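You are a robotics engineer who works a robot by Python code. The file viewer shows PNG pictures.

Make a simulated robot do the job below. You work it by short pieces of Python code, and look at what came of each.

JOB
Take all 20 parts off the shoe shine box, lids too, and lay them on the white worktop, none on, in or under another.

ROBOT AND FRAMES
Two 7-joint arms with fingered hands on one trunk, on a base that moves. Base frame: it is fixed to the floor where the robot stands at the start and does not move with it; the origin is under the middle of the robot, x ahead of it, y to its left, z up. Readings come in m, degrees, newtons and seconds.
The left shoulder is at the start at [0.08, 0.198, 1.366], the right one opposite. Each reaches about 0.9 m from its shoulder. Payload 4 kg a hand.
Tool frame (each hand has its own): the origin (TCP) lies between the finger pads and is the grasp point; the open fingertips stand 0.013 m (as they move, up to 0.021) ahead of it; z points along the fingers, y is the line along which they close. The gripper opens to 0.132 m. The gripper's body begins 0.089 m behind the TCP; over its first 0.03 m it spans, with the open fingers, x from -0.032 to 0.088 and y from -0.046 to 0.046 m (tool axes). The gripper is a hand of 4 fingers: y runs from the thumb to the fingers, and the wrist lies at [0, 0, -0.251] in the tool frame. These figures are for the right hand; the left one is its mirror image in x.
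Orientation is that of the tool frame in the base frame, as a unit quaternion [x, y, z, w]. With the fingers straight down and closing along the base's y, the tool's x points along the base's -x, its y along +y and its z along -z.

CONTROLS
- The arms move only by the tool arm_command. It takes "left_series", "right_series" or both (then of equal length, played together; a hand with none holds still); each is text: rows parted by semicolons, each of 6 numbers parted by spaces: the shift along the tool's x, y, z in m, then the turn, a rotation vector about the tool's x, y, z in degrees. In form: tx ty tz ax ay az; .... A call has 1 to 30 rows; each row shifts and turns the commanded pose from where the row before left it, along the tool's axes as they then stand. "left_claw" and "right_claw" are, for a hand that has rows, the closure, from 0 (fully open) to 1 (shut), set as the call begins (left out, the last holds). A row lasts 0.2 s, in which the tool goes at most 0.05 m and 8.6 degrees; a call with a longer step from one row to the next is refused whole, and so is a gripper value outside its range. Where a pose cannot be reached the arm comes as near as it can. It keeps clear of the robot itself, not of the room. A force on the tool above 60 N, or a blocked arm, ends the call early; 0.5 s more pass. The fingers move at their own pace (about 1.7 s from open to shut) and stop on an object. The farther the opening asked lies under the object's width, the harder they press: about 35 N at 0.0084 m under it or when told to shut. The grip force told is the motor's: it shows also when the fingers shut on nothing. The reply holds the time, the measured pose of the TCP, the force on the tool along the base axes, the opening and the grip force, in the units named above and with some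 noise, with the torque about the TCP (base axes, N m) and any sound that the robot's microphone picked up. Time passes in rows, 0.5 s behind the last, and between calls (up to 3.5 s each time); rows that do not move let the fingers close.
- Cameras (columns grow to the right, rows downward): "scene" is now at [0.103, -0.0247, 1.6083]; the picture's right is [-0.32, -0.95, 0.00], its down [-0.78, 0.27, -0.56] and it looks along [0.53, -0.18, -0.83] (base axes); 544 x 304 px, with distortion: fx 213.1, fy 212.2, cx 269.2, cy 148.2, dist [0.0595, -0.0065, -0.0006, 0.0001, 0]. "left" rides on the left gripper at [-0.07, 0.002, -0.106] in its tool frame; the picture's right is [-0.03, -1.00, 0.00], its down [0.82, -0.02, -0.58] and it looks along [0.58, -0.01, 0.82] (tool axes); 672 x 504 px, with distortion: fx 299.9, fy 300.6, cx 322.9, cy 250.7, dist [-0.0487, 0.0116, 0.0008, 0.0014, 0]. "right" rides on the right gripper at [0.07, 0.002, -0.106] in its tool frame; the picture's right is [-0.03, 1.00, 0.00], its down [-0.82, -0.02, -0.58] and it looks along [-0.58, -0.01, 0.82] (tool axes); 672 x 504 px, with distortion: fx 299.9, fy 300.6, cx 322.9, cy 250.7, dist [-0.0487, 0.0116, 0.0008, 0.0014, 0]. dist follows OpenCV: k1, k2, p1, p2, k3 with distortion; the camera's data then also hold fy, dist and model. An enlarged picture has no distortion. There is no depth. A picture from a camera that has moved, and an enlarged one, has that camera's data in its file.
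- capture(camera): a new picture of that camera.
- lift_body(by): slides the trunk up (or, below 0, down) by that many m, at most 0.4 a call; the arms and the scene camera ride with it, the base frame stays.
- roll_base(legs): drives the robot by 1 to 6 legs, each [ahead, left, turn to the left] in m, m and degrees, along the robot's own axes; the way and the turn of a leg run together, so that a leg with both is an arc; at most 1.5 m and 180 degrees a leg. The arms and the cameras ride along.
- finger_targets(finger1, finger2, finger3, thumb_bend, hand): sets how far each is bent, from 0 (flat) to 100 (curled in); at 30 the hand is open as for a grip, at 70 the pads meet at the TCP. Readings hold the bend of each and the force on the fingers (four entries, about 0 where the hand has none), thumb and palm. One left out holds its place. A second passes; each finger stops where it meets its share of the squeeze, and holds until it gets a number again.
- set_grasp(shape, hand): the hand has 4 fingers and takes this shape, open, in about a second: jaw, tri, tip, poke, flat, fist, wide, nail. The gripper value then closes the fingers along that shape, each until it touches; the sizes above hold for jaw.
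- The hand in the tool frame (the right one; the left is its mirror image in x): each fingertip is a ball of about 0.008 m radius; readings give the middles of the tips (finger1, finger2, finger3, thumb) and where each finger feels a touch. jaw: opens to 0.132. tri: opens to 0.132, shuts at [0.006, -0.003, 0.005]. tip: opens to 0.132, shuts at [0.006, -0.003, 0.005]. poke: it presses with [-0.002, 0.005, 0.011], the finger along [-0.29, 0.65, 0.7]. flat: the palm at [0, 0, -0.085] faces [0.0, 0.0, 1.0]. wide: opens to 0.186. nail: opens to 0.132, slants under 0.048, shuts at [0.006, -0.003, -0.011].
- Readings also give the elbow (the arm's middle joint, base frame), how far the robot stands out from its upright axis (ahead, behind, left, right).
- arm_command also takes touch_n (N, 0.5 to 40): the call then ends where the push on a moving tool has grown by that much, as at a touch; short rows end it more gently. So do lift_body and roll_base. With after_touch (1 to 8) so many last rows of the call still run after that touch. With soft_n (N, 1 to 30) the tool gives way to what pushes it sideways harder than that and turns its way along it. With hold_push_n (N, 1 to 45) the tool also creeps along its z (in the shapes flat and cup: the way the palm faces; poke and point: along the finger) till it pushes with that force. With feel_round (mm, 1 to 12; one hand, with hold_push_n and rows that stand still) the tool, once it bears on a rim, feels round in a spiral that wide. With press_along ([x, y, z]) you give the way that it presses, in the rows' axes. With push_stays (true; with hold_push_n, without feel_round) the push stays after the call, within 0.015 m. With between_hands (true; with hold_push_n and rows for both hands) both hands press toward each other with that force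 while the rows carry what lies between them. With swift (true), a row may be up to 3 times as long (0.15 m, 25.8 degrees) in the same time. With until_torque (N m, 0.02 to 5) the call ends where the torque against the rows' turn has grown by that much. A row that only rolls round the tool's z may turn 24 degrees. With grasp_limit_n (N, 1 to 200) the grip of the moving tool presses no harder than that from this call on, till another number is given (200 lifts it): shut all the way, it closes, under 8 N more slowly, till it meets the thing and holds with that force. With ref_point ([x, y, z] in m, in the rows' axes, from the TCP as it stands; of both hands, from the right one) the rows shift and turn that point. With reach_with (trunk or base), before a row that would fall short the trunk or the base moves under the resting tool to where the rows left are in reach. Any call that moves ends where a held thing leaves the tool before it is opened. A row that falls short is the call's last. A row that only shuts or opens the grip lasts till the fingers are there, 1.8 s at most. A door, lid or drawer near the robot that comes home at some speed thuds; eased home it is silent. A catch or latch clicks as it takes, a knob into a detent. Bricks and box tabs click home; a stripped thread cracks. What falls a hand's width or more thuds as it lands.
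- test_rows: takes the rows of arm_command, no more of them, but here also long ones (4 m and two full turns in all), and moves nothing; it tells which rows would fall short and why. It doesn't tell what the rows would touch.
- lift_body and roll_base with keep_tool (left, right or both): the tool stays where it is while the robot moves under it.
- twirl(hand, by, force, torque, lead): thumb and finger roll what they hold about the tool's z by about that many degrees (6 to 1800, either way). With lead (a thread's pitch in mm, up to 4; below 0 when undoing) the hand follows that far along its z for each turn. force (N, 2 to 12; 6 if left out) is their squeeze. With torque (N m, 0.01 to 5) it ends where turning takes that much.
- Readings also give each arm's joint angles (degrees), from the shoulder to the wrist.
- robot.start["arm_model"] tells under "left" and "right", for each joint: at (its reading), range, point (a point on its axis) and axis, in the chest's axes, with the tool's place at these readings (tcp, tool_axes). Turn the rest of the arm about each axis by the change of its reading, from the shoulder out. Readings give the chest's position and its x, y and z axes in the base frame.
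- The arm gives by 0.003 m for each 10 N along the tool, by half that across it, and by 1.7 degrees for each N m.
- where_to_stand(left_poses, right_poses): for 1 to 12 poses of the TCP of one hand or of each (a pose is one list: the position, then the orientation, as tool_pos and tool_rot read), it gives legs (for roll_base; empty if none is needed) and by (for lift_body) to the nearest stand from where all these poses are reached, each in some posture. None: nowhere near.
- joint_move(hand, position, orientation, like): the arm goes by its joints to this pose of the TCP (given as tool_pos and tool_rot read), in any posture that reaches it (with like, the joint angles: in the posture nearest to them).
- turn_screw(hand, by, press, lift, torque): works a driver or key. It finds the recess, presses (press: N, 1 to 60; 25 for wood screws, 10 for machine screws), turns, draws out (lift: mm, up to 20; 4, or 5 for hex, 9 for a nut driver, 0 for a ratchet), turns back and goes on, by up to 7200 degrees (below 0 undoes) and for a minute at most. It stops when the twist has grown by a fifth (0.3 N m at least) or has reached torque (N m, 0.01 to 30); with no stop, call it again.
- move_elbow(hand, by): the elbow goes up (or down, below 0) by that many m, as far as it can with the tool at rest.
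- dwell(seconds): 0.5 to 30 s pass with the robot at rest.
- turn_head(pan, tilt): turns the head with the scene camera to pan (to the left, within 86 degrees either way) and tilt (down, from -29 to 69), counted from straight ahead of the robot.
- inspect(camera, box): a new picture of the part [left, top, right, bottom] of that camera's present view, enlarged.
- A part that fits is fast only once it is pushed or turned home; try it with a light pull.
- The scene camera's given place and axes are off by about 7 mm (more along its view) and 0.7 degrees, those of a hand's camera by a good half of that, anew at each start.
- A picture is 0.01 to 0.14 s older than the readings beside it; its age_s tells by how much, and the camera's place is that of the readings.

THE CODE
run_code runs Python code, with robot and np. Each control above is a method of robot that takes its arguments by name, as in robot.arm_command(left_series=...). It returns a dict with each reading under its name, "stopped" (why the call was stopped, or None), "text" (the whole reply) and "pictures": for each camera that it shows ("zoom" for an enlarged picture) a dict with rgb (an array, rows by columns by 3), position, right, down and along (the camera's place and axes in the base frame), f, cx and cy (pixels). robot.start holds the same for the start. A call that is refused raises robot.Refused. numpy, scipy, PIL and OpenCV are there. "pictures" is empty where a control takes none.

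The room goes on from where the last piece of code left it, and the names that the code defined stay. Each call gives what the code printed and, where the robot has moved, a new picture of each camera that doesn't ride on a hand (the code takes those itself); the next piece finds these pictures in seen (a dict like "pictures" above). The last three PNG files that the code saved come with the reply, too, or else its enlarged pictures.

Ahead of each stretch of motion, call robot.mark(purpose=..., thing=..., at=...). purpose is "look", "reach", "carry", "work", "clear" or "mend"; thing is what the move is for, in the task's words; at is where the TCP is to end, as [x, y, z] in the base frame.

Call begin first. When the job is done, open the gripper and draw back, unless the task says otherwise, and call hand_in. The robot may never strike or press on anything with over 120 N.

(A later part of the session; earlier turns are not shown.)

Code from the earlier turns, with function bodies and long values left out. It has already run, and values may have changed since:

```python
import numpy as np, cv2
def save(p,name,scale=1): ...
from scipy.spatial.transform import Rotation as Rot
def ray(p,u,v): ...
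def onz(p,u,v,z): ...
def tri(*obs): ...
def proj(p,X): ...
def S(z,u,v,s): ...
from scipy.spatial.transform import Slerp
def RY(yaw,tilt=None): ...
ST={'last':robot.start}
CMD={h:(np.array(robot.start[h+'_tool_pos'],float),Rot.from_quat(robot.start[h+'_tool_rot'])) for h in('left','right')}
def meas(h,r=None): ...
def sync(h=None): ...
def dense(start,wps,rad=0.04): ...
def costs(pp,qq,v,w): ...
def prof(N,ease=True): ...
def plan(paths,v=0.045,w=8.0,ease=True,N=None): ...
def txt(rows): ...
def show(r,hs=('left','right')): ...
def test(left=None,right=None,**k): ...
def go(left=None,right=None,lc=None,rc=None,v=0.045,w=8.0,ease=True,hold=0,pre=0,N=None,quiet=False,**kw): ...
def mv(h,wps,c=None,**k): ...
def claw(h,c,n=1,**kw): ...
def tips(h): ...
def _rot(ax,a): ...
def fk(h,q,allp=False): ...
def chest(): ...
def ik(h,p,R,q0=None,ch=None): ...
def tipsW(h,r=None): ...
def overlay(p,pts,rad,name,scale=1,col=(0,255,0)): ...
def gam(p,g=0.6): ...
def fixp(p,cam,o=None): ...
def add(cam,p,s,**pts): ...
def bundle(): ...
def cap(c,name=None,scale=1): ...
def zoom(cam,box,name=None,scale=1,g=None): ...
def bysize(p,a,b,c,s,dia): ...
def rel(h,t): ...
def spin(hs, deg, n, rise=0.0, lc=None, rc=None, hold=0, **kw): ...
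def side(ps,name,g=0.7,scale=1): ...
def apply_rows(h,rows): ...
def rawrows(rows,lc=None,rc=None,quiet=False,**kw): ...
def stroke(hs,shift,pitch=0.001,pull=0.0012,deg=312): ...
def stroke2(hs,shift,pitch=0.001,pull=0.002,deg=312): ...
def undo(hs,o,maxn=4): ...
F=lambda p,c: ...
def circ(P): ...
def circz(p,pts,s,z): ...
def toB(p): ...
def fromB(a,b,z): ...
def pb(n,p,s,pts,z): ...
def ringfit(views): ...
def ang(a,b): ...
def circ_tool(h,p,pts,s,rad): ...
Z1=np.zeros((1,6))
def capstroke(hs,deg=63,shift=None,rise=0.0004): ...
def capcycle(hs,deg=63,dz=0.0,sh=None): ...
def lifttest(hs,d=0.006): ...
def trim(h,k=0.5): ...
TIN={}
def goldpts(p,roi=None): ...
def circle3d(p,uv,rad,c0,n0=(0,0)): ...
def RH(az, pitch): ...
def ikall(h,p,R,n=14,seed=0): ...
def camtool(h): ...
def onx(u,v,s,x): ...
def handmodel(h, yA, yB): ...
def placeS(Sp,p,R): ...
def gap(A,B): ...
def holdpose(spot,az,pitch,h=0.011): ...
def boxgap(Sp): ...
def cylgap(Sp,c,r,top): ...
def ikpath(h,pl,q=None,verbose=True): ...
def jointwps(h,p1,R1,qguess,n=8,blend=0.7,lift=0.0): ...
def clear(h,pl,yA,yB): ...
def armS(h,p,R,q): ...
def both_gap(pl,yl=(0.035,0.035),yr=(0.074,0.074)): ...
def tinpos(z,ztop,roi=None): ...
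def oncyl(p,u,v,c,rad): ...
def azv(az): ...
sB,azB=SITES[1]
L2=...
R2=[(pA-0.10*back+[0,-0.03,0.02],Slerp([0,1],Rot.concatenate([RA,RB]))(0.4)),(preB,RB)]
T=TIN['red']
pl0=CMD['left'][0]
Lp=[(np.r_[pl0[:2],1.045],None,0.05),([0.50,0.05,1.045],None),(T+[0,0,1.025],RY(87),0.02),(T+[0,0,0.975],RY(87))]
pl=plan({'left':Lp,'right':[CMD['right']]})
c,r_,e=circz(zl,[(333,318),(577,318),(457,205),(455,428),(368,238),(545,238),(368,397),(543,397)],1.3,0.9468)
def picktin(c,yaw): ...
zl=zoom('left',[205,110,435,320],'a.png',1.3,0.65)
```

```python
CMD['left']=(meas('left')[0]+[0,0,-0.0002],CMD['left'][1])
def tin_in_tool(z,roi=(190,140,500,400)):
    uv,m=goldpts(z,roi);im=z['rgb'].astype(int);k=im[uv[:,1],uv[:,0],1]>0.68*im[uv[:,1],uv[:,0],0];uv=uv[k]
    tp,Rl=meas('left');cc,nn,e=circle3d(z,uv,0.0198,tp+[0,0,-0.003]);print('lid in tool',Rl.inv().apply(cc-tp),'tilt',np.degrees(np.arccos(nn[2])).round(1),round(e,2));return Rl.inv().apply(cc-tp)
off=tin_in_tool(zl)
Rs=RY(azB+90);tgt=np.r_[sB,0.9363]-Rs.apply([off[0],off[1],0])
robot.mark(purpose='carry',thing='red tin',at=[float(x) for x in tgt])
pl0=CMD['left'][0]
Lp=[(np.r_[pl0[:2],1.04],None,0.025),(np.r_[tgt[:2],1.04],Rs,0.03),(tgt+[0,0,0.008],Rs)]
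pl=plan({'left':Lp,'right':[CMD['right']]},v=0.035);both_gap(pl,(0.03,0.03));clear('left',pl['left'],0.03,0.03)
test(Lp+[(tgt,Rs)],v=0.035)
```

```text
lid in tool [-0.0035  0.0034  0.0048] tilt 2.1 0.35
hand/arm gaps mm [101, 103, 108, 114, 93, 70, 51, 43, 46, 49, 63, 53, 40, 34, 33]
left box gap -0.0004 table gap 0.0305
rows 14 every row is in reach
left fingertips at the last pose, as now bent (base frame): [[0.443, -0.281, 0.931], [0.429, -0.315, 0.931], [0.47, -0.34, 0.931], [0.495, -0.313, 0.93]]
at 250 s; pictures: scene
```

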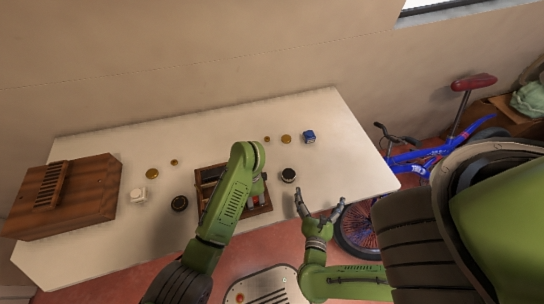

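```python
def held_centre(h):
    T_=np.array(ST['last'][h+'_fingertips']);c,r_,e=circ(T_);return np.r_[c,0]
def setdown_and_hold(site,az,Lp,tgt):
    r=go(Lp,v=0.035,quiet=True)
    r=mv('left',[(tgt+[0,0,-0.005],None)],v=0.003,touch_n=2.5,ease=False)
    tp,Rl=meas('left');c=(tp+Rl.apply(held_centre('left')))[:2];print('tin at',c)
    p,R=holdpose(c,az,13,0.0115);p=p-0.003*azv(az)
    robot.mark(purpose='reach',thing='body of the tin, to hold it',at=[float(x) for x in p])
    Rp=[(p-0.025*azv(az)+[0,0,0.002],R),(p,R)]
    pl=plan({'left':[CMD['left']],'right':Rp},v=0.02);both_gap(pl,(0.03,0.03));clear('right',pl['right'],0.074,0.074)
    r=go(right=Rp,v=0.02,touch_n=8,hold=1,grasp_limit_n=30);print(tipsW('right'))
    return c,r
off=held_centre('left');print(off);tgt=np.r_[sB,0.9363]-Rs.apply(off)
Lp=[(np.r_[pl0[:2],1.04],None,0.025),(np.r_[tgt[:2],1.04],Rs,0.03),(tgt+[0,0,0.007],Rs)]
cB,r=setdown_and_hold(sB,azB,Lp,tgt)
rp=cap('right');save(gam(rp,0.75),'a.png',1.2);lp=cap('left');save(gam(lp,0.75),'b.png',1.2)
```

```text
[-0.0051  0.0006  0.    ]
STOPPED: stopped in row 4 (left hand): the force on the tool changed by as much as was asked; the commanded pose now lies on the row's line, as far along as the tool got
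left t 255.0 pos [ 0.4576 -0.3121  0.9375] ypr [57.9 -0.2  0.1] F [0.3, -0.5, 0.7] M [0.02, -0.01, -0.01] w 0.0432 gf 16.2 ff [13.2, 12.8, 12.0, 0.0, 15.2, 0.0] err [-0.3  2.5  6.2]
  > left_touch: [[-0.0158, 0.0276, 0.0051], [0.0148, 0.0195, 0.0037], [0.0156, -0.0189, 0.0051], [-0.0168, -0.0255, 0.0054]]
  > left joints allow a turn about the tool's z of: [170.0, -170.0]
  > stopped in row 4 (left hand): the force on the tool changed by as much as was asked; the commanded pose now lies on the row's line, as far along as the tool got
tin at [ 0.4603 -0.3072]
hand/arm gaps mm [31, 29, 24, 17, 10, 6]
right box gap 0.0748 table gap 0.0027
right t 258.1 pos [ 0.4565 -0.3046  0.9305] ypr [146.4  77.1  -1.7] F [-0.1, -0.1, -0.4] M [-0.02, -0.02, 0.01] w 0.1317 gf 0.2 ff [0.0, 0.0, 0.1, 0.0, 0.0, 0.1] err [-0.5  0.6  0.3]
  > left_touch: [[-0.0159, 0.0268, 0.0048], [0.0158, 0.0196, 0.0043], [0.0144, -0.0191, 0.0056], [-0.0162, -0.0258, 0.0055]]
  > right joints allow a turn about the tool's z of: [160.0, -190.0]
[[ 0.425  -0.3718  0.9464]
 [ 0.4185 -0.3684  0.9111]
 [ 0.4966 -0.2422  0.9126]
 [ 0.5037 -0.2469  0.9489]]
at 258 s; pictures: scene, a.png, b.png
```

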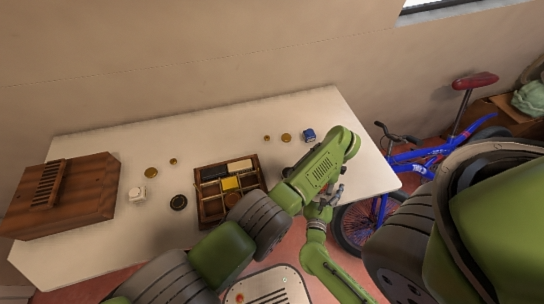

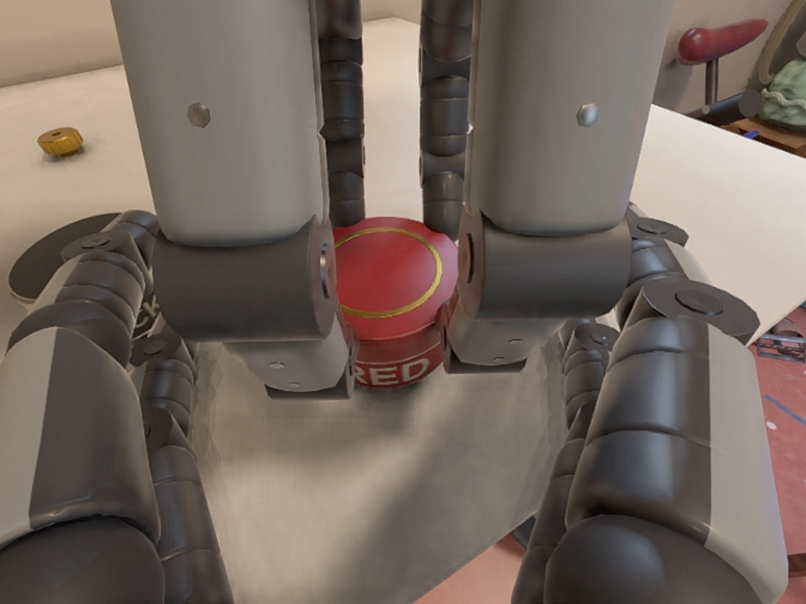

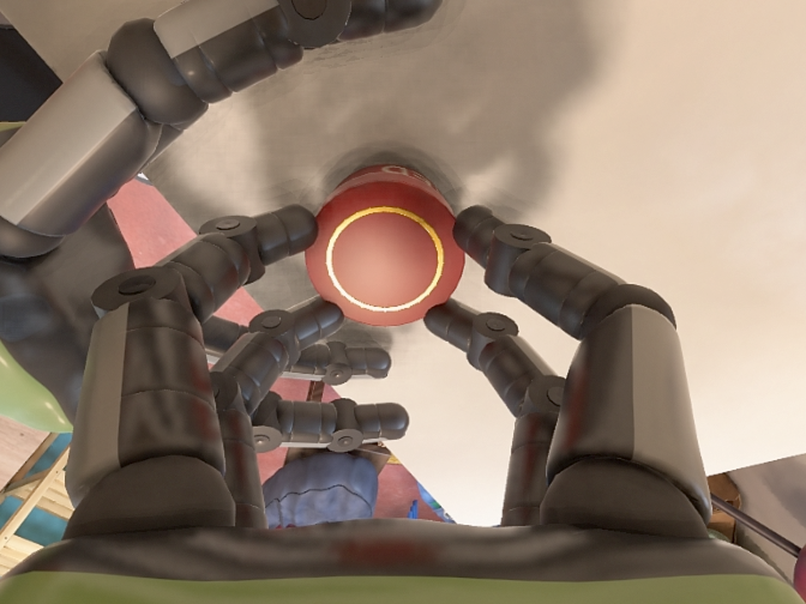

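```python
def poplid(name):
    robot.mark(purpose='work',thing='pull the lid off the %s tin'%name,at=[float(x) for x in CMD['left'][0]+[0,0,0.02]])
    r=robot.finger_targets(finger2=72,finger3=72,hand='right');ST['last']=r
    r=mv('left',[(CMD['left'][0]+[0,0,0.018],None)],v=0.003,touch_n=12,pre=4,hold=2);show(r,['right'])
    rp=cap('right');save(gam(rp,0.75),'a.png',1.2);return r
r=poplid('red')
```

```text
left t 262.7 pos [ 0.458  -0.3122  0.9542] ypr [57.9 -0.2  0.1] F [0.6, -0.3, 0.0] M [-0.03, -0.01, 0.0] w 0.0402 gf 16.3 ff [15.3, 12.6, 9.1, 0.0, 14.9, 0.1] err [ 0.4 -0.1 -1.3]
  > left_mean force: [0.29, -0.21, -0.08]
  > left_touch: [[-0.0151, 0.0289, 0.0123], [0.0157, 0.0214, 0.0117], [0.0155, -0.0165, 0.0054], [-0.0166, -0.0243, 0.0048]]
  > right_mean force: [0.02, -0.05, -0.5]
  > right_touch: [-, [-0.0186, 0.0286, 0.0099], [-0.0179, -0.0248, 0.0101], -]
  > left joints allow a turn about the tool's z of: [170.0, -180.0]
  > heard: pop
right t 262.7 pos [ 0.4568 -0.3045  0.9307] ypr [146.   76.9  -2.2] F [-0.2, 0.0, 0.0] M [0.02, 0.0, 0.02] w 0.1333 gf 9.1 ff [0.1, 8.4, 8.4, 0.0, 0.0, 0.0] err [-0.2  0.7  0.5]
  > left_mean force: [0.29, -0.21, -0.08]
  > left_touch: [[-0.0151, 0.0289, 0.0123], [0.0157, 0.0214, 0.0117], [0.0155, -0.0165, 0.0054], [-0.0166, -0.0243, 0.0048]]
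  > right_mean force: [0.02, -0.05, -0.5]
  > right_touch: [-, [-0.0186, 0.0286, 0.0099], [-0.0179, -0.0248, 0.0101], -]
  > left joints allow a turn about the tool's z of: [170.0, -180.0]
  > heard: pop
at 263 s; pictures: scene, a.png
```

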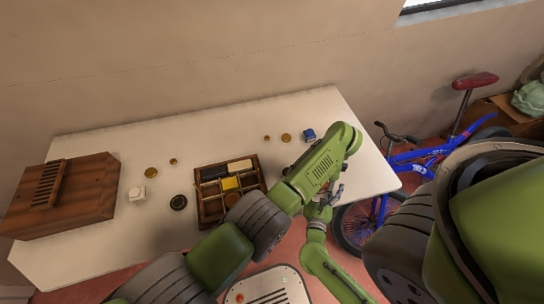

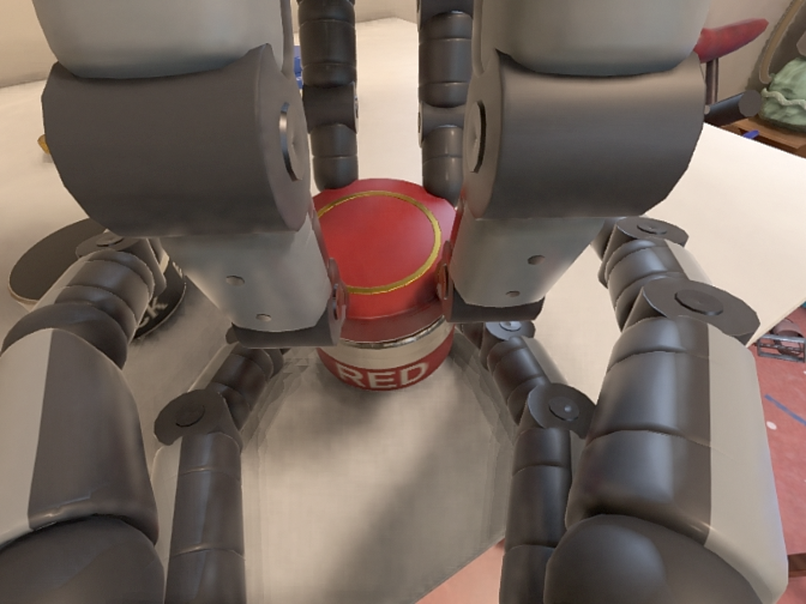

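```python
pA=CMD['right'][0].copy();RA=CMD['right'][1]
sC,azC=(0.448,-0.218),-25;pC,RC=holdpose(sC,azC,13,0.0118);preC=pC-0.058*azv(azC)+[0,0,0.025]
pl0=CMD['left'][0].copy()
R1=[(pA-0.07*azv(azB)+[0,0,0.018],RA)];L1=[(pl0+[0,0,0.05],None)]
robot.mark(purpose='clear',thing='red tin',at=[float(x) for x in R1[0][0]])
r=go(L1,R1,rc=0.0,pre=2,v=0.025,quiet=True)
LP2=np.array([0.478,0.197])
robot.mark(purpose='carry',thing='lid of the red tin',at=[0.478,0.197,0.915])
L2=[(np.r_[pl0[:2],1.06],None,0.03),([0.47,0.0,1.055],RY(78)),(np.r_[LP2,1.04],RY(87),0.03),(np.r_[LP2,0.928],RY(87))]
R2=[(pA-0.085*azv(azB)+[0,0.03,0.025],Slerp([0,1],Rot.concatenate([RA,RC]))(0.4)),(preC,RC)]
pl=plan({'left':L2,'right':R2});both_gap(pl,(0.029,0.029));clear('right',pl['right'],0.074,0.074);clear('left',pl['left'],0.036,0.036)
print([round(cylgap(placeS(handmodel('right',0.074,0.074),a,b),cB,0.0275,0.93),3) for a,b in zip(*pl['right'][1:])])
test(L2,R2);lp=cap('left');save(gam(lp,0.75),'b.png',1.2)
```

```text
hand/arm gaps mm [54, 68, 86, 69, 63, 63, 78, 103, 133, 166, 200, 224, 223, 216, 202, 194, 191]
right box gap 0.0135 table gap 0.0207
left box gap 0.0384 table gap 0.0142
[np.float64(0.068), np.float64(0.068), np.float64(0.068), np.float64(0.069), np.float64(0.07), np.float64(0.071), np.float64(0.071), np.float64(0.072), np.float64(0.072), np.float64(0.072), np.float64(0.072), np.float64(0.072), np.float64(0.071), np.float64(0.071), np.float64(0.071), np.float64(0.071), np.float64(0.071)]
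rows 16 every row is in reach
left fingertips at the last pose, as now bent (base frame): [[0.449, 0.216, 0.923], [0.454, 0.18, 0.923], [0.498, 0.177, 0.923], [0.506, 0.214, 0.923]]
right fingertips at the last pose, as now bent (base frame): [[0.371, -0.263, 0.973], [0.363, -0.259, 0.938], [0.426, -0.125, 0.939], [0.433, -0.129, 0.975]]
at 265 s; pictures: scene, b.png
```

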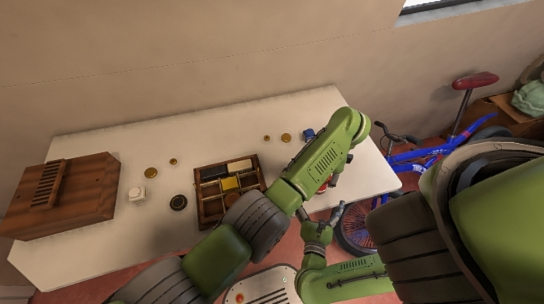

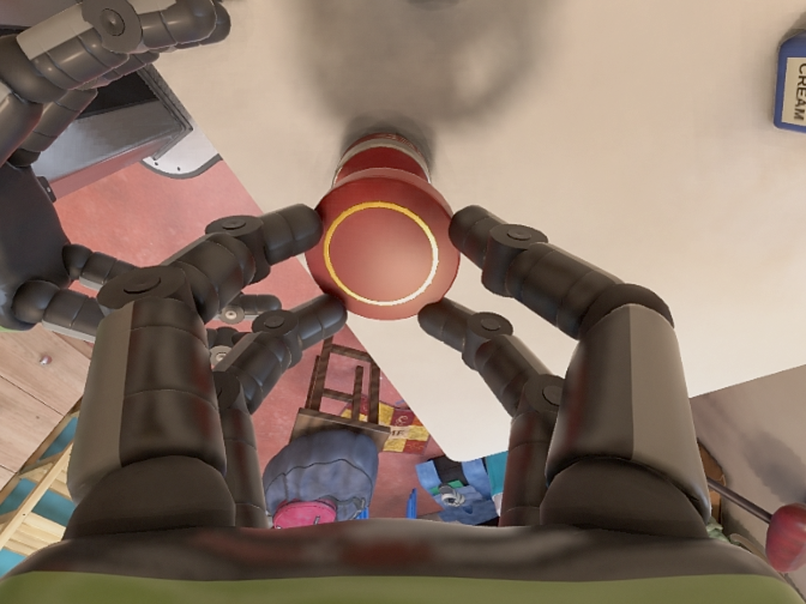

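```python
L2[-1]=(np.r_[LP2,0.931],RY(87))
r=go(L2,R2,quiet=True)
r=mv('left',[(np.r_[LP2,0.911],None)],v=0.003,touch_n=2.5,ease=False)
zs=zoom('scene',[194,153,344,240],'a.png',2.4,0.65)
```

```text
STOPPED: stopped in row 16 (left hand): the held thing left the tool; the commanded pose is now the measured one
left t 269.7 pos [0.4798 0.1975 0.9291] ypr [86.8  0.1  0.1] F [-0.1, 0.0, -0.1] M [0.0, 0.03, 0.0] w 0.0112 gf 0.1 ff [0.0, 0.0, 0.0, 0.0, 0.1, 0.0] err [ 1.8  0.5 -1.9]
right t 269.7 pos [ 0.3948 -0.1915  0.9567] ypr [153.1  77.3  -1.9] F [0.3, -0.5, 0.6] M [-0.01, -0.01, 0.03] w 0.131 gf 0.1 ff [0.0, 0.1, 0.1, 0.0, 0.0, 0.0] err [0.1 1.6 1.2]
  > left joints allow a turn about the tool's z of: [130.0, -240.0]
  > right joints allow a turn about the tool's z of: [210.0, -150.0]
  > stopped in row 16 (left hand): the held thing left the tool; the commanded pose is now the measured one
STOPPED: stopped in row 1 (left hand): the held thing left the tool; the commanded pose is now the measured one
left t 270.5 pos [0.4798 0.1975 0.9292] ypr [86.8  0.1  0.1] F [-0.2, 0.4, -0.2] M [-0.01, 0.0, 0.01] w 0.0 gf 15.9 ff [0.0, 0.1, 0.0, 0.0, 0.0, 0.0] err [ 1.8  0.5 18.2]
  > left joints allow a turn about the tool's z of: [130.0, -240.0]
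  > stopped in row 1 (left hand): the held thing left the tool; the commanded pose is now the measured one
at 270 s; pictures: scene, a.png
```

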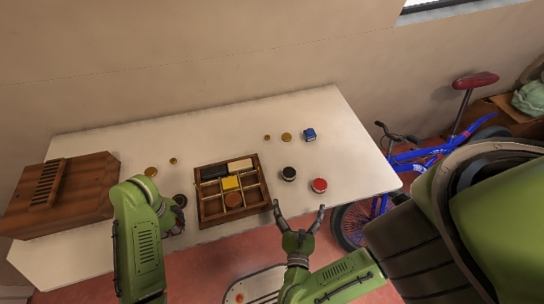

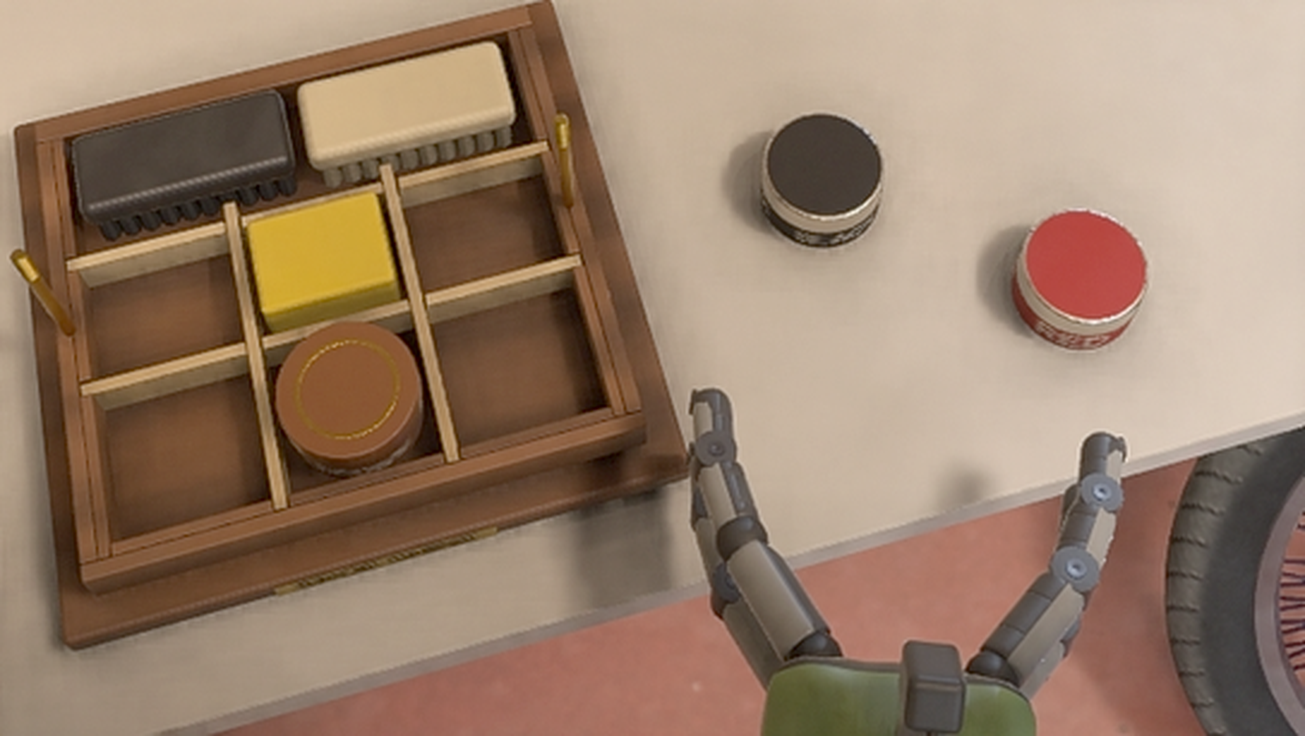

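```python
lp=cap('left');save(gam(lp,0.75),'b.png',1.5)
zs=zoom('scene',[120,170,220,270],'a.png',2,0.7)
```

```text
at 270 s; pictures: b.png, a.png
```

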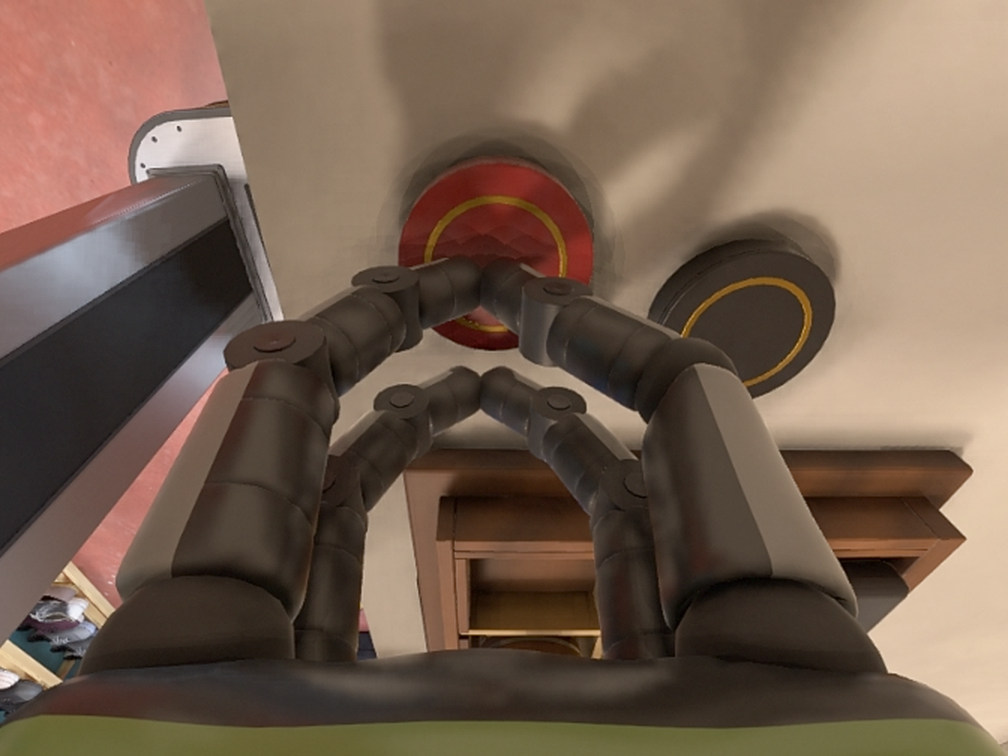

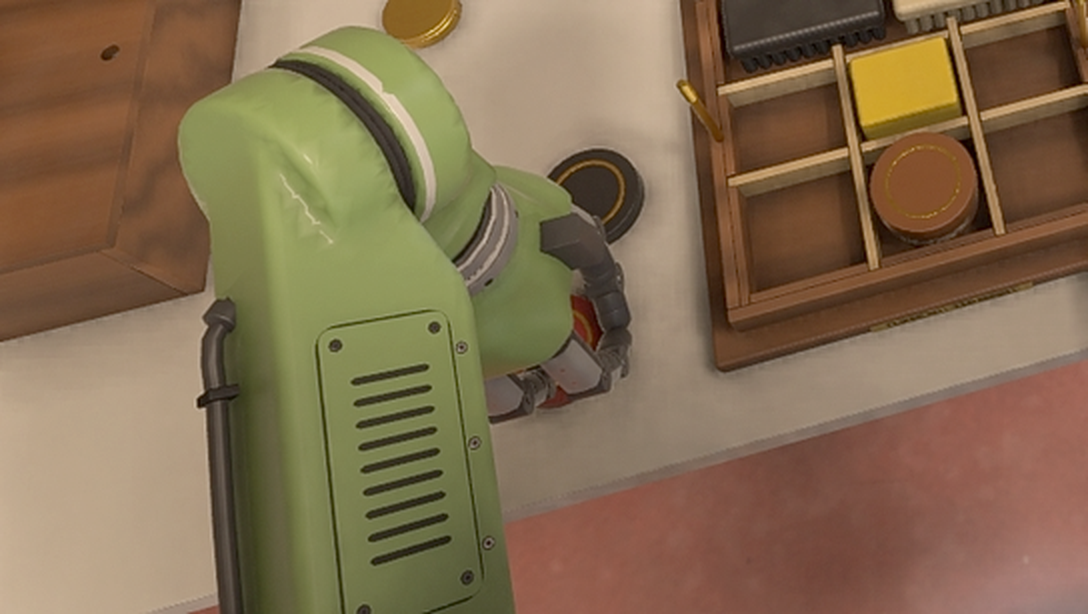

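```python
T=TIN['brown'];robot.mark(purpose='reach',thing='lid of the brown tin',at=[float(T[0]),float(T[1]),0.949])
CMD['left']=(meas('left')[0],CMD['left'][1] if False else RY(87))
pl0=CMD['left'][0]
Lp=[(np.r_[pl0[:2],1.02],RY(70),0.04),([0.485,0.09,1.035],RY(30)),(T+[0,0,1.02],RY(0),0.02),(T+[0,0,0.975],RY(-3))]
pl=plan({'left':Lp,'right':[CMD['right']]});both_gap(pl,(0.04,0.04));clear('left',pl['left'],0.041,0.041);test(Lp)
r=go(Lp,lc=0.5,hold=1,pre=0)
zl=zoom('left',[205,100,435,310],'a.png',1.3,0.65)
```

```text
hand/arm gaps mm [187, 191, 201, 208, 212, 213, 213, 191, 171, 149, 128, 108, 90, 73, 70]
left box gap 0.0242 table gap 0.0154
rows 14 every row is in reach
left fingertips at the last pose, as now bent (base frame): [[0.512, 0.007, 0.971], [0.476, 0.008, 0.97], [0.476, -0.002, 0.97], [0.512, -0.005, 0.971]]
left t 274.0 pos [0.4949 0.0017 0.9747] ypr [-3.   0.1 -0. ] F [-0.4, 0.0, 0.7] M [-0.03, 0.03, -0.03] w 0.0658 gf 0.1 ff [0.0, 0.0, 0.0, 0.0, 0.1, 0.1] err [ 0.   0.2 -0.3]
  > left joints allow a turn about the tool's z of: [70.0, -300.0]
at 274 s; pictures: scene, a.png
```

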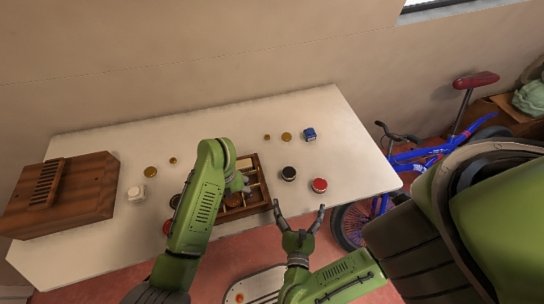

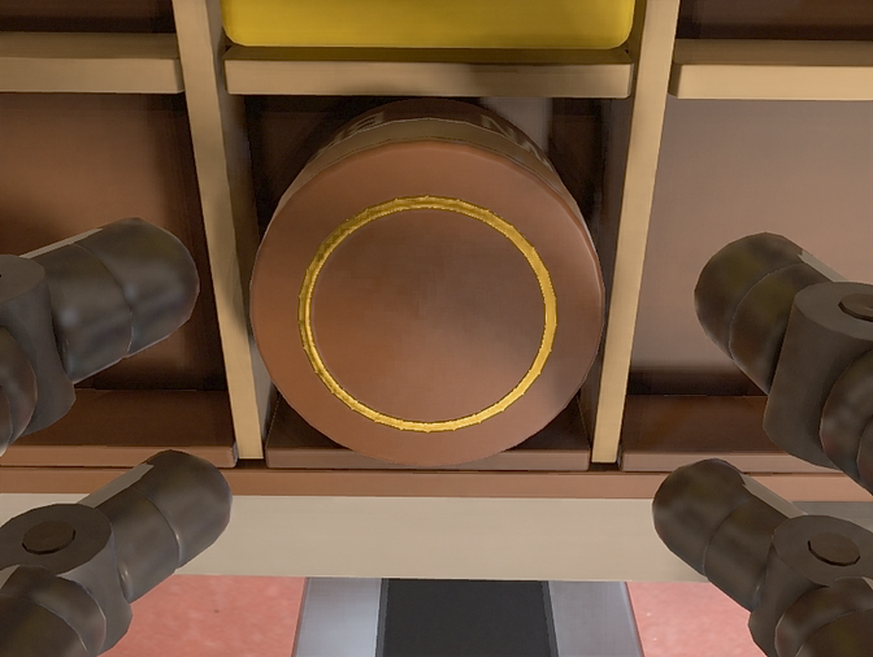

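```python
c,r_,e=circz(zl,[(306,315),(550,315),(428,203),(428,425),(340,236),(516,236),(341,394),(515,394)],1.3,0.9468);print(c,r_,e,toB(c))
def picktin(c,cl):
    p0=CMD['left'][0];d=np.r_[c,0.954]-p0
    rows=np.vstack([np.tile(np.r_[CMD['left'][1].inv().apply(d)/2,0,0,0],(2,1)),np.tile([0,0,0.0016,0,0,0],(4,1)),[[0,0,-0.001,0,0,0]]])
    r=rawrows({'left':rows},cl,touch_n=2,after_touch=1)
    r=rawrows({'left':np.zeros((4,6))},1.0,grasp_limit_n=16);tips('left');CMD['left']=(meas('left')[0],CMD['left'][1])
    return r
r=picktin(c,0.585)
zl=zoom('left',[205,110,435,320],'a.png',1.3,0.65);print(held_centre('left'))
```

```text
[0.4966 0.0046] 0.019697478689042563 0.0002684882384368231 [-0.0617  0.0024]
left t 276.2 pos [0.4964 0.004  0.9502] ypr [-3.   0.1 -0. ] F [-0.4, -0.4, 0.6] M [0.0, 0.0, 0.0] w 0.0539 gf 0.0 ff [0.0, 0.0, 0.0, 0.1, 0.0, 0.0] err [-0.2 -0.6  1.6]
  > left joints allow a turn about the tool's z of: [70.0, -300.0]
left t 277.6 pos [0.4964 0.0039 0.9501] ypr [-3.   0.1 -0. ] F [0.1, 0.7, -0.6] M [0.02, 0.02, -0.03] w 0.043 gf 15.2 ff [14.8, 13.3, 13.0, 0.0, 15.6, 0.0] err [-0.2 -0.7  1.5]
  > left_mean force: [-0.01, -0.22, 0.04]
  > left_touch: [[-0.0157, 0.0265, 0.0046], [0.0157, 0.0231, 0.0045], [0.0154, -0.0228, 0.0055], [-0.0172, -0.0251, 0.0056]]
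  > right_mean force: [0.08, -0.03, 0.16]
  > left joints allow a turn about the tool's z of: [70.0, -300.0]
left tip w 0.043 [[-0.0178, 0.0297, 0.0054], [0.018, 0.0276, 0.0042], [0.0184, -0.0263, 0.0042], [-0.0191, -0.0299, 0.005]] [57.0, 59.0, 59.0, 56.0]
[-0.0023 -0.      0.    ]
at 278 s; pictures: scene, a.png
```

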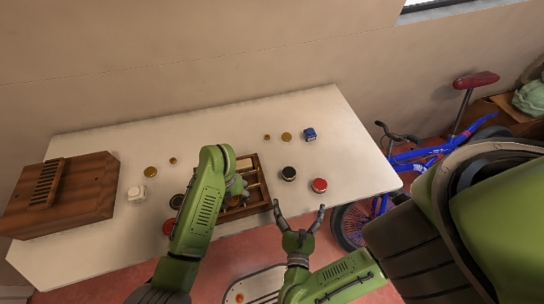

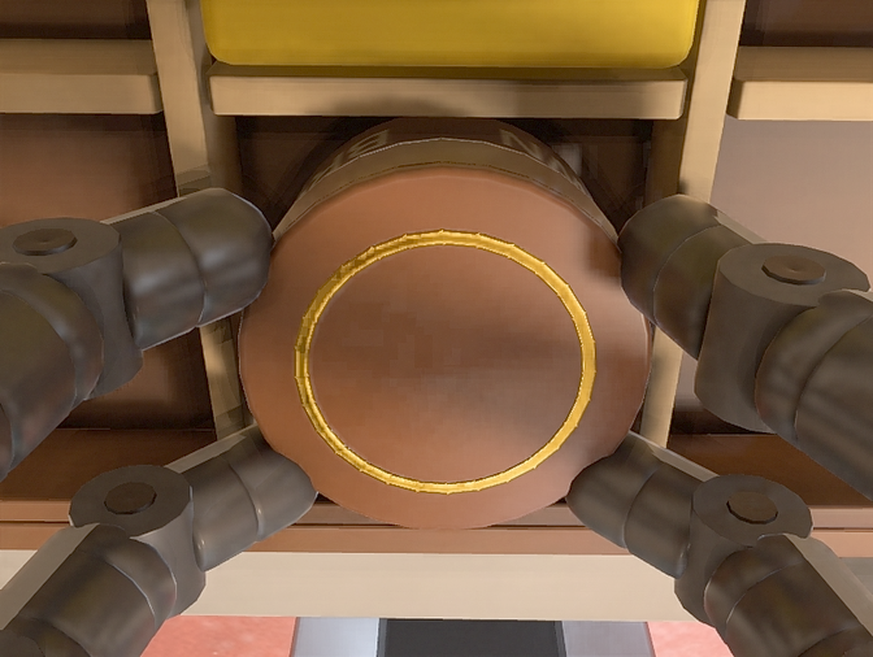

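```python
off=held_centre('left');Rs=RY(azC+90);tgt=np.r_[sC,0.9355]-Rs.apply(off);pl0=CMD['left'][0]
robot.mark(purpose='carry',thing='brown tin',at=[float(x) for x in tgt])
Lp=[(np.r_[pl0[:2],1.045],RY(5),0.03),([0.475,-0.12,1.055],RY(45)),(np.r_[tgt[:2]+[0.004,0],1.045],Rs,0.03),(tgt+[0,0,0.007],Rs)]
pl=plan({'left':Lp,'right':[CMD['right']]},v=0.035);both_gap(pl,(0.03,0.03));clear('left',pl['left'],0.03,0.03)
H=placeS(handmodel('right',0.074,0.074),*CMD['right'])
print([int(1000*gap(H,np.array([[*(a+[0,0,-0.018]),0.033]]))[0]) for a in pl['left'][1]])
test(Lp+[(tgt,Rs)],v=0.035)
```

```text
hand/arm gaps mm [71, 77, 87, 100, 95, 81, 73, 70, 58, 54, 56, 63, 50, 37, 32, 30]
left box gap -0.0007 table gap 0.0287
[104, 104, 104, 105, 94, 75, 57, 43, 33, 29, 38, 54, 50, 46, 49, 50]
rows 15 every row is in reach
left fingertips at the last pose, as now bent (base frame): [[0.426, -0.19, 0.93], [0.413, -0.224, 0.931], [0.462, -0.247, 0.931], [0.48, -0.215, 0.93]]
at 278 s; pictures: scene
```

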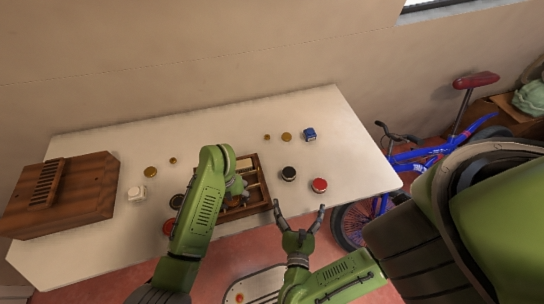

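```python
r=go(Lp,v=0.035,quiet=True)
r=mv('left',[(tgt+[0,0,-0.005],None)],v=0.003,touch_n=2.5,ease=False)
tp,Rl=meas('left');cC=(tp+Rl.apply(held_centre('left')))[:2];print('tin at',cC)
trim('right',0.5)
p,R=holdpose(cC,azC,13,0.0115);p=p-0.003*azv(azC)
Rp=[(p-0.025*azv(azC)+[0,0,0.004],R),(p,R)]
pl=plan({'left':[(np.r_[cC,0.9328],Rs)],'right':Rp},v=0.02);both_gap(pl,(0.03,0.03));clear('right',pl['right'],0.074,0.074)
print([round(cylgap(placeS(handmodel('right',0.074,0.074),a,b),cB,0.0275,0.93),3) for a,b in zip(*pl['right'][1:])])
print([round(boxgap(placeS(handmodel('right',0.074,0.074),a,b)),3) for a,b in zip(*pl['right'][1:])])
```

```text
STOPPED: stopped in row 4 (left hand): the force on the tool changed by as much as was asked; the commanded pose now lies on the row's line, as far along as the tool got
left t 282.4 pos [ 0.4465 -0.2218  0.9375] ypr [64.8  0.1  0.2] F [0.2, 0.3, 1.0] M [0.04, 0.0, 0.02] w 0.0422 gf 16.1 ff [16.2, 12.6, 13.4, 0.1, 16.2, 0.0] err [-0.5 -1.7  7. ]
  > left_touch: [[-0.0168, 0.0256, 0.0064], [0.0151, 0.0219, 0.0051], [0.0145, -0.022, 0.0048], [-0.0173, -0.0249, 0.0063]]
  > left joints allow a turn about the tool's z of: [170.0, -180.0]
  > stopped in row 4 (left hand): the force on the tool changed by as much as was asked; the commanded pose now lies on the row's line, as far along as the tool got
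tin at [ 0.4479 -0.2193]
hand/arm gaps mm [29, 28, 26, 20, 13, 10]
right box gap 0.004 table gap 0.0027
[np.float64(0.072), np.float64(0.064), np.float64(0.049), np.float64(0.031), np.float64(0.019), np.float64(0.014)]
[np.float64(0.014), np.float64(0.01), np.float64(0.004), np.float64(0.004), np.float64(0.008), np.float64(0.008)]
at 282 s; pictures: scene
```

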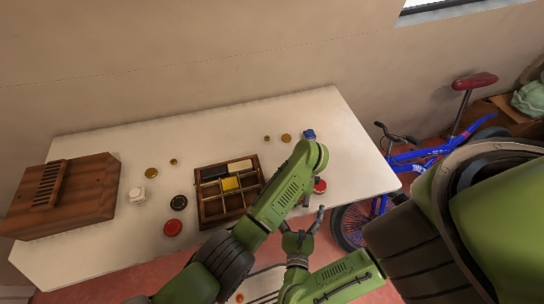

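```python
both_gap(pl,(0.03,0.03),(0.066,0.066));clear('right',pl['right'],0.066,0.066)
robot.mark(purpose='reach',thing='body and lid of the brown tin',at=[float(x) for x in p])
r=go([(np.r_[cC,0.9328],Rs)],Rp,lc=0.56,rc=0.12,v=0.02,pre=2,touch_n=8,hold=1,grasp_limit_n=25)
if not r['stopped']:
    r=rawrows({'left':np.zeros((3,6))},1.0);print(tipsW('right'))
    r=poplid('brown')
```

```text
hand/arm gaps mm [24, 25, 24, 19, 13, 10]
right box gap 0.0065 table gap 0.0027
left t 287.6 pos [ 0.4463 -0.2179  0.9334] ypr [64.7 -0.1 -0.3] F [-0.2, 1.0, -0.1] M [0.01, 0.0, -0.01] w 0.0589 gf 0.0 ff [0.0, 0.1, 0.1, 0.1, 0.1, 0.0] err [-1.6  1.4  0.6]
right t 287.6 pos [ 0.4433 -0.2181  0.929 ] ypr [155.3  77.    0.1] F [0.3, 0.3, -0.4] M [0.0, 0.0, 0.01] w 0.1136 gf 0.1 ff [0.1, 0.0, 0.0, 0.1, 0.0, 0.1] err [-1.2 -0.4 -1.2]
  > left joints allow a turn about the tool's z of: [170.0, -180.0]
  > right joints allow a turn about the tool's z of: [180.0, -170.0]
left t 289.1 pos [ 0.4461 -0.2177  0.9329] ypr [64.8  0.  -0.3] F [-0.8, 0.2, -0.5] M [0.01, 0.01, -0.02] w 0.0422 gf 24.9 ff [25.5, 25.5, 22.2, 0.1, 23.9, 0.0] err [-1.8  1.6  0.1]
  > left_mean force: [-0.11, 0.11, 0.22]
  > left_touch: [[-0.0145, 0.0245, 0.0048], [0.015, 0.025, 0.0047], [0.0148, -0.0229, 0.0039], [-0.015, -0.0251, 0.0049]]
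  > right_mean force: [-0.09, 0.15, -0.12]
  > left joints allow a turn about the tool's z of: [170.0, -180.0]
[[ 0.4232 -0.2824  0.9451]
 [ 0.4167 -0.2777  0.9105]
 [ 0.472  -0.1578  0.9107]
 [ 0.4796 -0.1616  0.946 ]]
left t 293.7 pos [ 0.4488 -0.2175  0.9511] ypr [64.8  0.  -0.3] F [0.2, -0.5, -0.7] M [0.02, 0.0, -0.02] w 0.0421 gf 24.9 ff [25.6, 26.0, 23.0, 0.0, 25.6, 0.0] err [0.9 1.8 0.3]
  > left_mean force: [-0.25, 0.07, 0.03]
  > left_touch: [[-0.0154, 0.0248, 0.0052], [0.0155, 0.0253, 0.0047], [0.0155, -0.0242, 0.0043], [-0.0163, -0.0248, 0.0053]]
  > right_mean force: [0.01, 0.26, -0.2]
  > right_touch: [-, [-0.0192, 0.0246, 0.0061], [-0.0189, -0.028, 0.0075], -]
  > left joints allow a turn about the tool's z of: [170.0, -190.0]
  > heard: pop
right t 293.7 pos [ 0.4433 -0.2182  0.9289] ypr [154.9  77.   -0.2] F [-0.3, -0.1, 0.4] M [0.0, 0.0, -0.04] w 0.1168 gf 7.3 ff [0.1, 7.4, 7.5, 0.0, 0.0, 0.1] err [-1.2 -0.5 -1.3]
  > left_mean force: [-0.25, 0.07, 0.03]
  > left_touch: [[-0.0154, 0.0248, 0.0052], [0.0155, 0.0253, 0.0047], [0.0155, -0.0242, 0.0043], [-0.0163, -0.0248, 0.0053]]
  > right_mean force: [0.01, 0.26, -0.2]
  > right_touch: [-, [-0.0192, 0.0246, 0.0061], [-0.0189, -0.028, 0.0075], -]
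  > left joints allow a turn about the tool's z of: [170.0, -190.0]
  > heard: pop
at 294 s; pictures: scene, a.png
```

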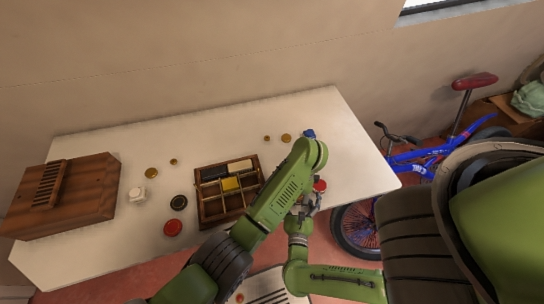

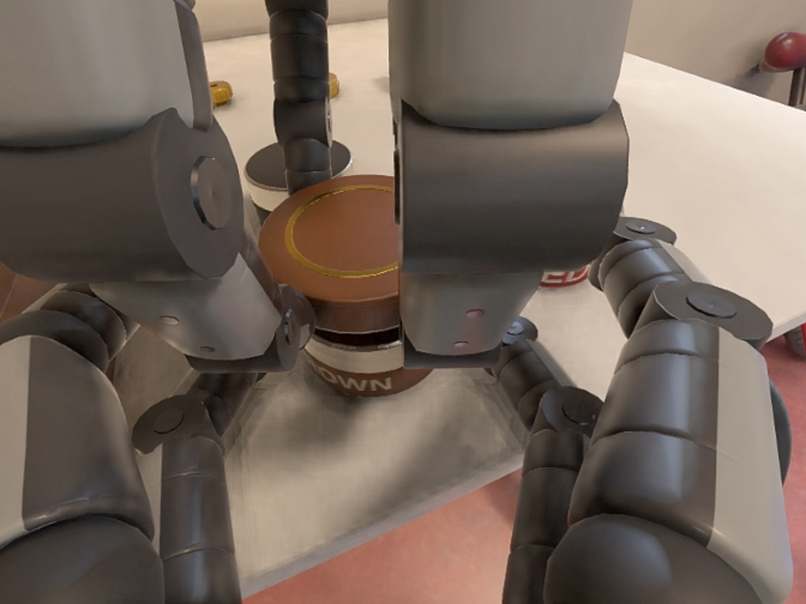

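```python
pA=CMD['right'][0].copy();RA=CMD['right'][1];pl0=CMD['left'][0].copy()
R1=[(pA-0.02*azv(azC)+[0,0,0.008],RA,0.01),(pA-0.062*azv(azC)+[0,0,0.04],RA)];L1=[(pl0+[0,0,0.075],None)]
pl=plan({'left':L1,'right':R1},v=0.025);both_gap(pl,(0.029,0.029),(0.058,0.058));clear('right',pl['right'],0.058,0.058);test(L1,R1,v=0.025)
```

```text
hand/arm gaps mm [13, 20, 26, 30, 37, 41]
right box gap 0.0097 table gap 0.0027
rows 5 every row is in reach
left fingertips at the last pose, as now bent (base frame): [[0.428, -0.188, 1.021], [0.414, -0.221, 1.021], [0.463, -0.244, 1.022], [0.48, -0.211, 1.021]]
right fingertips at the last pose, as now bent (base frame): [[0.368, -0.255, 0.986], [0.377, -0.22, 0.951], [0.405, -0.162, 0.951], [0.424, -0.135, 0.988]]
at 294 s; pictures: scene
```

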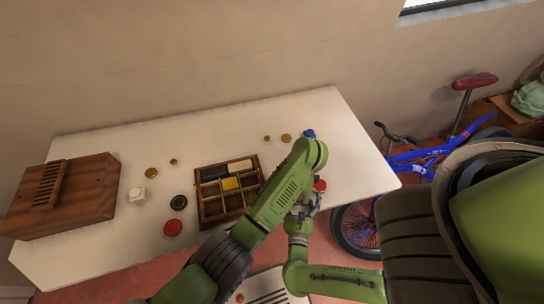

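```python
robot.mark(purpose='clear',thing='brown tin',at=[float(x) for x in R1[-1][0]])
r=go(L1,R1,rc=0.22,pre=2,v=0.025)
LP3=np.array([0.54,0.285])
L2=[(np.r_[pl0[:2]+[0.01,0.01],1.07],None,0.03),([0.48,0.0,1.06],RY(78)),(np.r_[LP3,1.03],RY(87),0.03),(np.r_[LP3,0.922],RY(87))]
XR=fromB(-0.062,-0.0348,1.0)
R2=jointwps('right',XR+[0,-0.01,0.025],RY(177),[-15,-20,70,60,115,150,-135],blend=0.7,lift=0.03)+[(XR+[0,0,-0.02],RY(177))]
for w in R2: print(w[0].round(3))
pl=plan({'left':L2,'right':R2});both_gap(pl,(0.029,0.029),(0.04,0.04));clear('right',pl['right'],0.058,0.058);clear('left',pl['left'],0.036,0.036);ikpath('right',pl['right'])
test(L2,R2)
```

```text
left t 296.8 pos [ 0.4478 -0.2176  1.0251] ypr [64.8  0.  -0.3] F [-0.3, -0.3, -0.6] M [0.01, 0.02, -0.02] w 0.0424 gf 24.9 ff [27.0, 28.1, 24.2, 0.1, 28.4, 0.0] err [-0.1  1.7 -0.7]
right t 296.8 pos [ 0.3875 -0.1916  0.9699] ypr [154.9  77.   -0.2] F [0.1, 0.4, -0.2] M [-0.04, 0.02, -0.05] w 0.1045 gf 0.0 ff [0.1, 0.0, 0.1, 0.0, 0.0, 0.0] err [-0.8 -0.1 -0.3]
  > left_touch: [[-0.0148, 0.0255, 0.0049], [0.0147, 0.025, 0.0046], [0.0151, -0.024, 0.004], [-0.0159, -0.0251, 0.0045]]
  > left joints allow a turn about the tool's z of: [160.0, -210.0]
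  > right joints allow a turn about the tool's z of: [220.0, -140.0]
goal joints [ -27.  -29.   71.   72.  115.  154. -126.] 0.0
[ 0.392 -0.176  0.98 ]
[ 0.398 -0.157  0.99 ]
[ 0.407 -0.137  0.999]
[ 0.419 -0.115  1.006]
[ 0.434 -0.094  1.012]
[ 0.452 -0.074  1.016]
[ 0.472 -0.056  1.02 ]
[ 0.494 -0.042  1.025]
[ 0.494 -0.032  0.98 ]
hand/arm gaps mm [31, 49, 61, 38, 18, 15, 2, -10, -8, 3, 32, 72, 118, 163, 186, 182, 178]
right box gap 0.0202 table gap 0.0427
left box gap 0.0284 table gap 0.0082
   right ([-97, -55, 34, 92, 51, 152, -35], np.float64(0.0))
   right ([-79, -52, 41, 95, 62, 145, -54], np.float64(0.0))
   right ([-63, -49, 58, 88, 67, 152, -83], np.float64(0.0))
   right ([-48, -45, 74, 75, 76, 161, -107], np.float64(0.0))
   right ([-35, -35, 76, 70, 94, 162, -123], np.float64(0.0))
   right ([-28, -23, 58, 79, 117, 151, -122], np.float64(0.0))
   right ([-28, -21, 54, 80, 120, 147, -119], np.float64(0.0))
rows 16 every row is in reach
left fingertips at the last pose, as now bent (base frame): [[0.513, 0.307, 0.916], [0.511, 0.271, 0.917], [0.566, 0.268, 0.917], [0.569, 0.305, 0.916]]
right fingertips at the last pose, as now bent (base frame): [[0.508, -0.093, 0.975], [0.472, -0.091, 0.975], [0.478, 0.029, 0.975], [0.515, 0.027, 0.975]]
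at 297 s; pictures: scene
```

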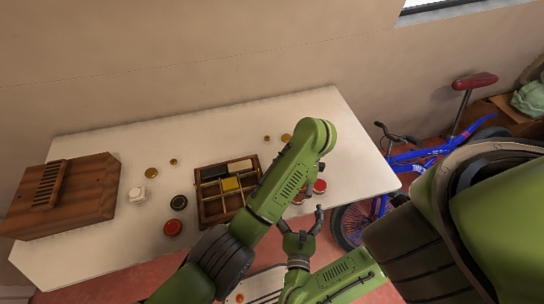

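```python
def plan2(paths,delay={},v=0.045,w=8.0):
    pls={h:plan({h:paths[h]},v if not isinstance(v,dict) else v[h],w)[h] for h in paths}
    n=max(len(pls[h][0])+delay.get(h,0) for h in pls);out={}
    for h,(rows,ps,qs) in pls.items():
        d=delay.get(h,0);e=n-d-len(rows);idx=[0]*d+list(range(len(ps)))+[len(ps)-1]*e
        out[h]=(np.vstack([np.zeros((d,6)),rows,np.zeros((e,6))]),ps[idx],qs[idx])
    return out
def run(pl,lc=None,rc=None,hold=0,quiet=False,**kw):
    rows={h:np.vstack([pl[h][0],np.zeros((hold,6))]) for h in pl};n=len(list(rows.values())[0])
    for i in range(0,n,30):
        r=rawrows({h:rows[h][i:i+30] for h in rows},lc if i==0 else None,rc if i==0 else None,quiet=quiet,**kw)
        if r['stopped']: break
    return r
def trows(pl):
    print(len(list(pl.values())[0][0]),robot.test_rows(**{h+'_series':txt(pl[h][0][:30]) for h in pl})['text'].split('\nleft fingertips')[0].split('\nright fingertips')[0])
pl=plan2({'left':L2,'right':R2},{'right':5});both_gap(pl,(0.029,0.029),(0.04,0.04));trows(pl)
robot.mark(purpose='carry',thing='lid of the brown tin',at=[0.54,0.285,0.914])
r=run(pl,rc=0.8)
r=mv('left',[(np.r_[LP3,0.910],None)],v=0.003,touch_n=2.5,ease=False)
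rp=cap('right');save(gam(rp,0.7),'a.png',1.5)
```

```text
hand/arm gaps mm [31, 48, 64, 57, 66, 88, 111, 135, 112, 89, 73, 66, 69, 79, 95, 113, 137, 157, 175, 192, 183, 178]
21 every row is in reach
left t 302.2 pos [0.5398 0.2852 0.9194] ypr [86.9 -0.2 -0.2] F [0.1, -0.7, 0.6] M [0.01, 0.01, 0.01] w 0.0423 gf 25.5 ff [28.1, 29.0, 26.5, 0.0, 29.0, 0.1] err [-0.2  0.2 -2.6]
right t 302.2 pos [ 0.4924 -0.033   0.9806] ypr [177.1  -0.1   0.1] F [-0.8, -0.2, -0.1] M [-0.04, 0.0, 0.0] w 0.0258 gf 0.0 ff [0.1, 0.0, 0.0, 0.1, 0.1, 0.1] err [-1.9 -0.5  0.6]
  > left_touch: [[-0.0161, 0.0259, 0.0043], [0.0152, 0.0253, 0.0037], [0.0156, -0.0242, 0.0043], [-0.0155, -0.0242, 0.0039]]
  > left joints allow a turn about the tool's z of: [120.0, -240.0]
  > right joints allow a turn about the tool's z of: [300.0, -70.0]
STOPPED: stopped in row 5 (left hand): the force on the tool changed by as much as was asked; the commanded pose now lies on the row's line, as far along as the tool got
left t 303.7 pos [0.5405 0.2872 0.9136] ypr [86.9 -0.2 -0.2] F [-1.1, 0.0, 0.5] M [-0.04, 0.02, -0.05] w 0.0423 gf 24.6 ff [28.7, 29.8, 27.4, 0.0, 29.6, 0.1] err [0.5 2.2 3.6]
  > left_touch: [[-0.0164, 0.0248, 0.0042], [0.014, 0.025, 0.0038], [0.0159, -0.0241, 0.0034], [-0.0166, -0.0258, 0.0037]]
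  > left joints allow a turn about the tool's z of: [120.0, -240.0]
  > stopped in row 5 (left hand): the force on the tool changed by as much as was asked; the commanded pose now lies on the row's line, as far along as the tool got
at 304 s; pictures: scene, a.png
```

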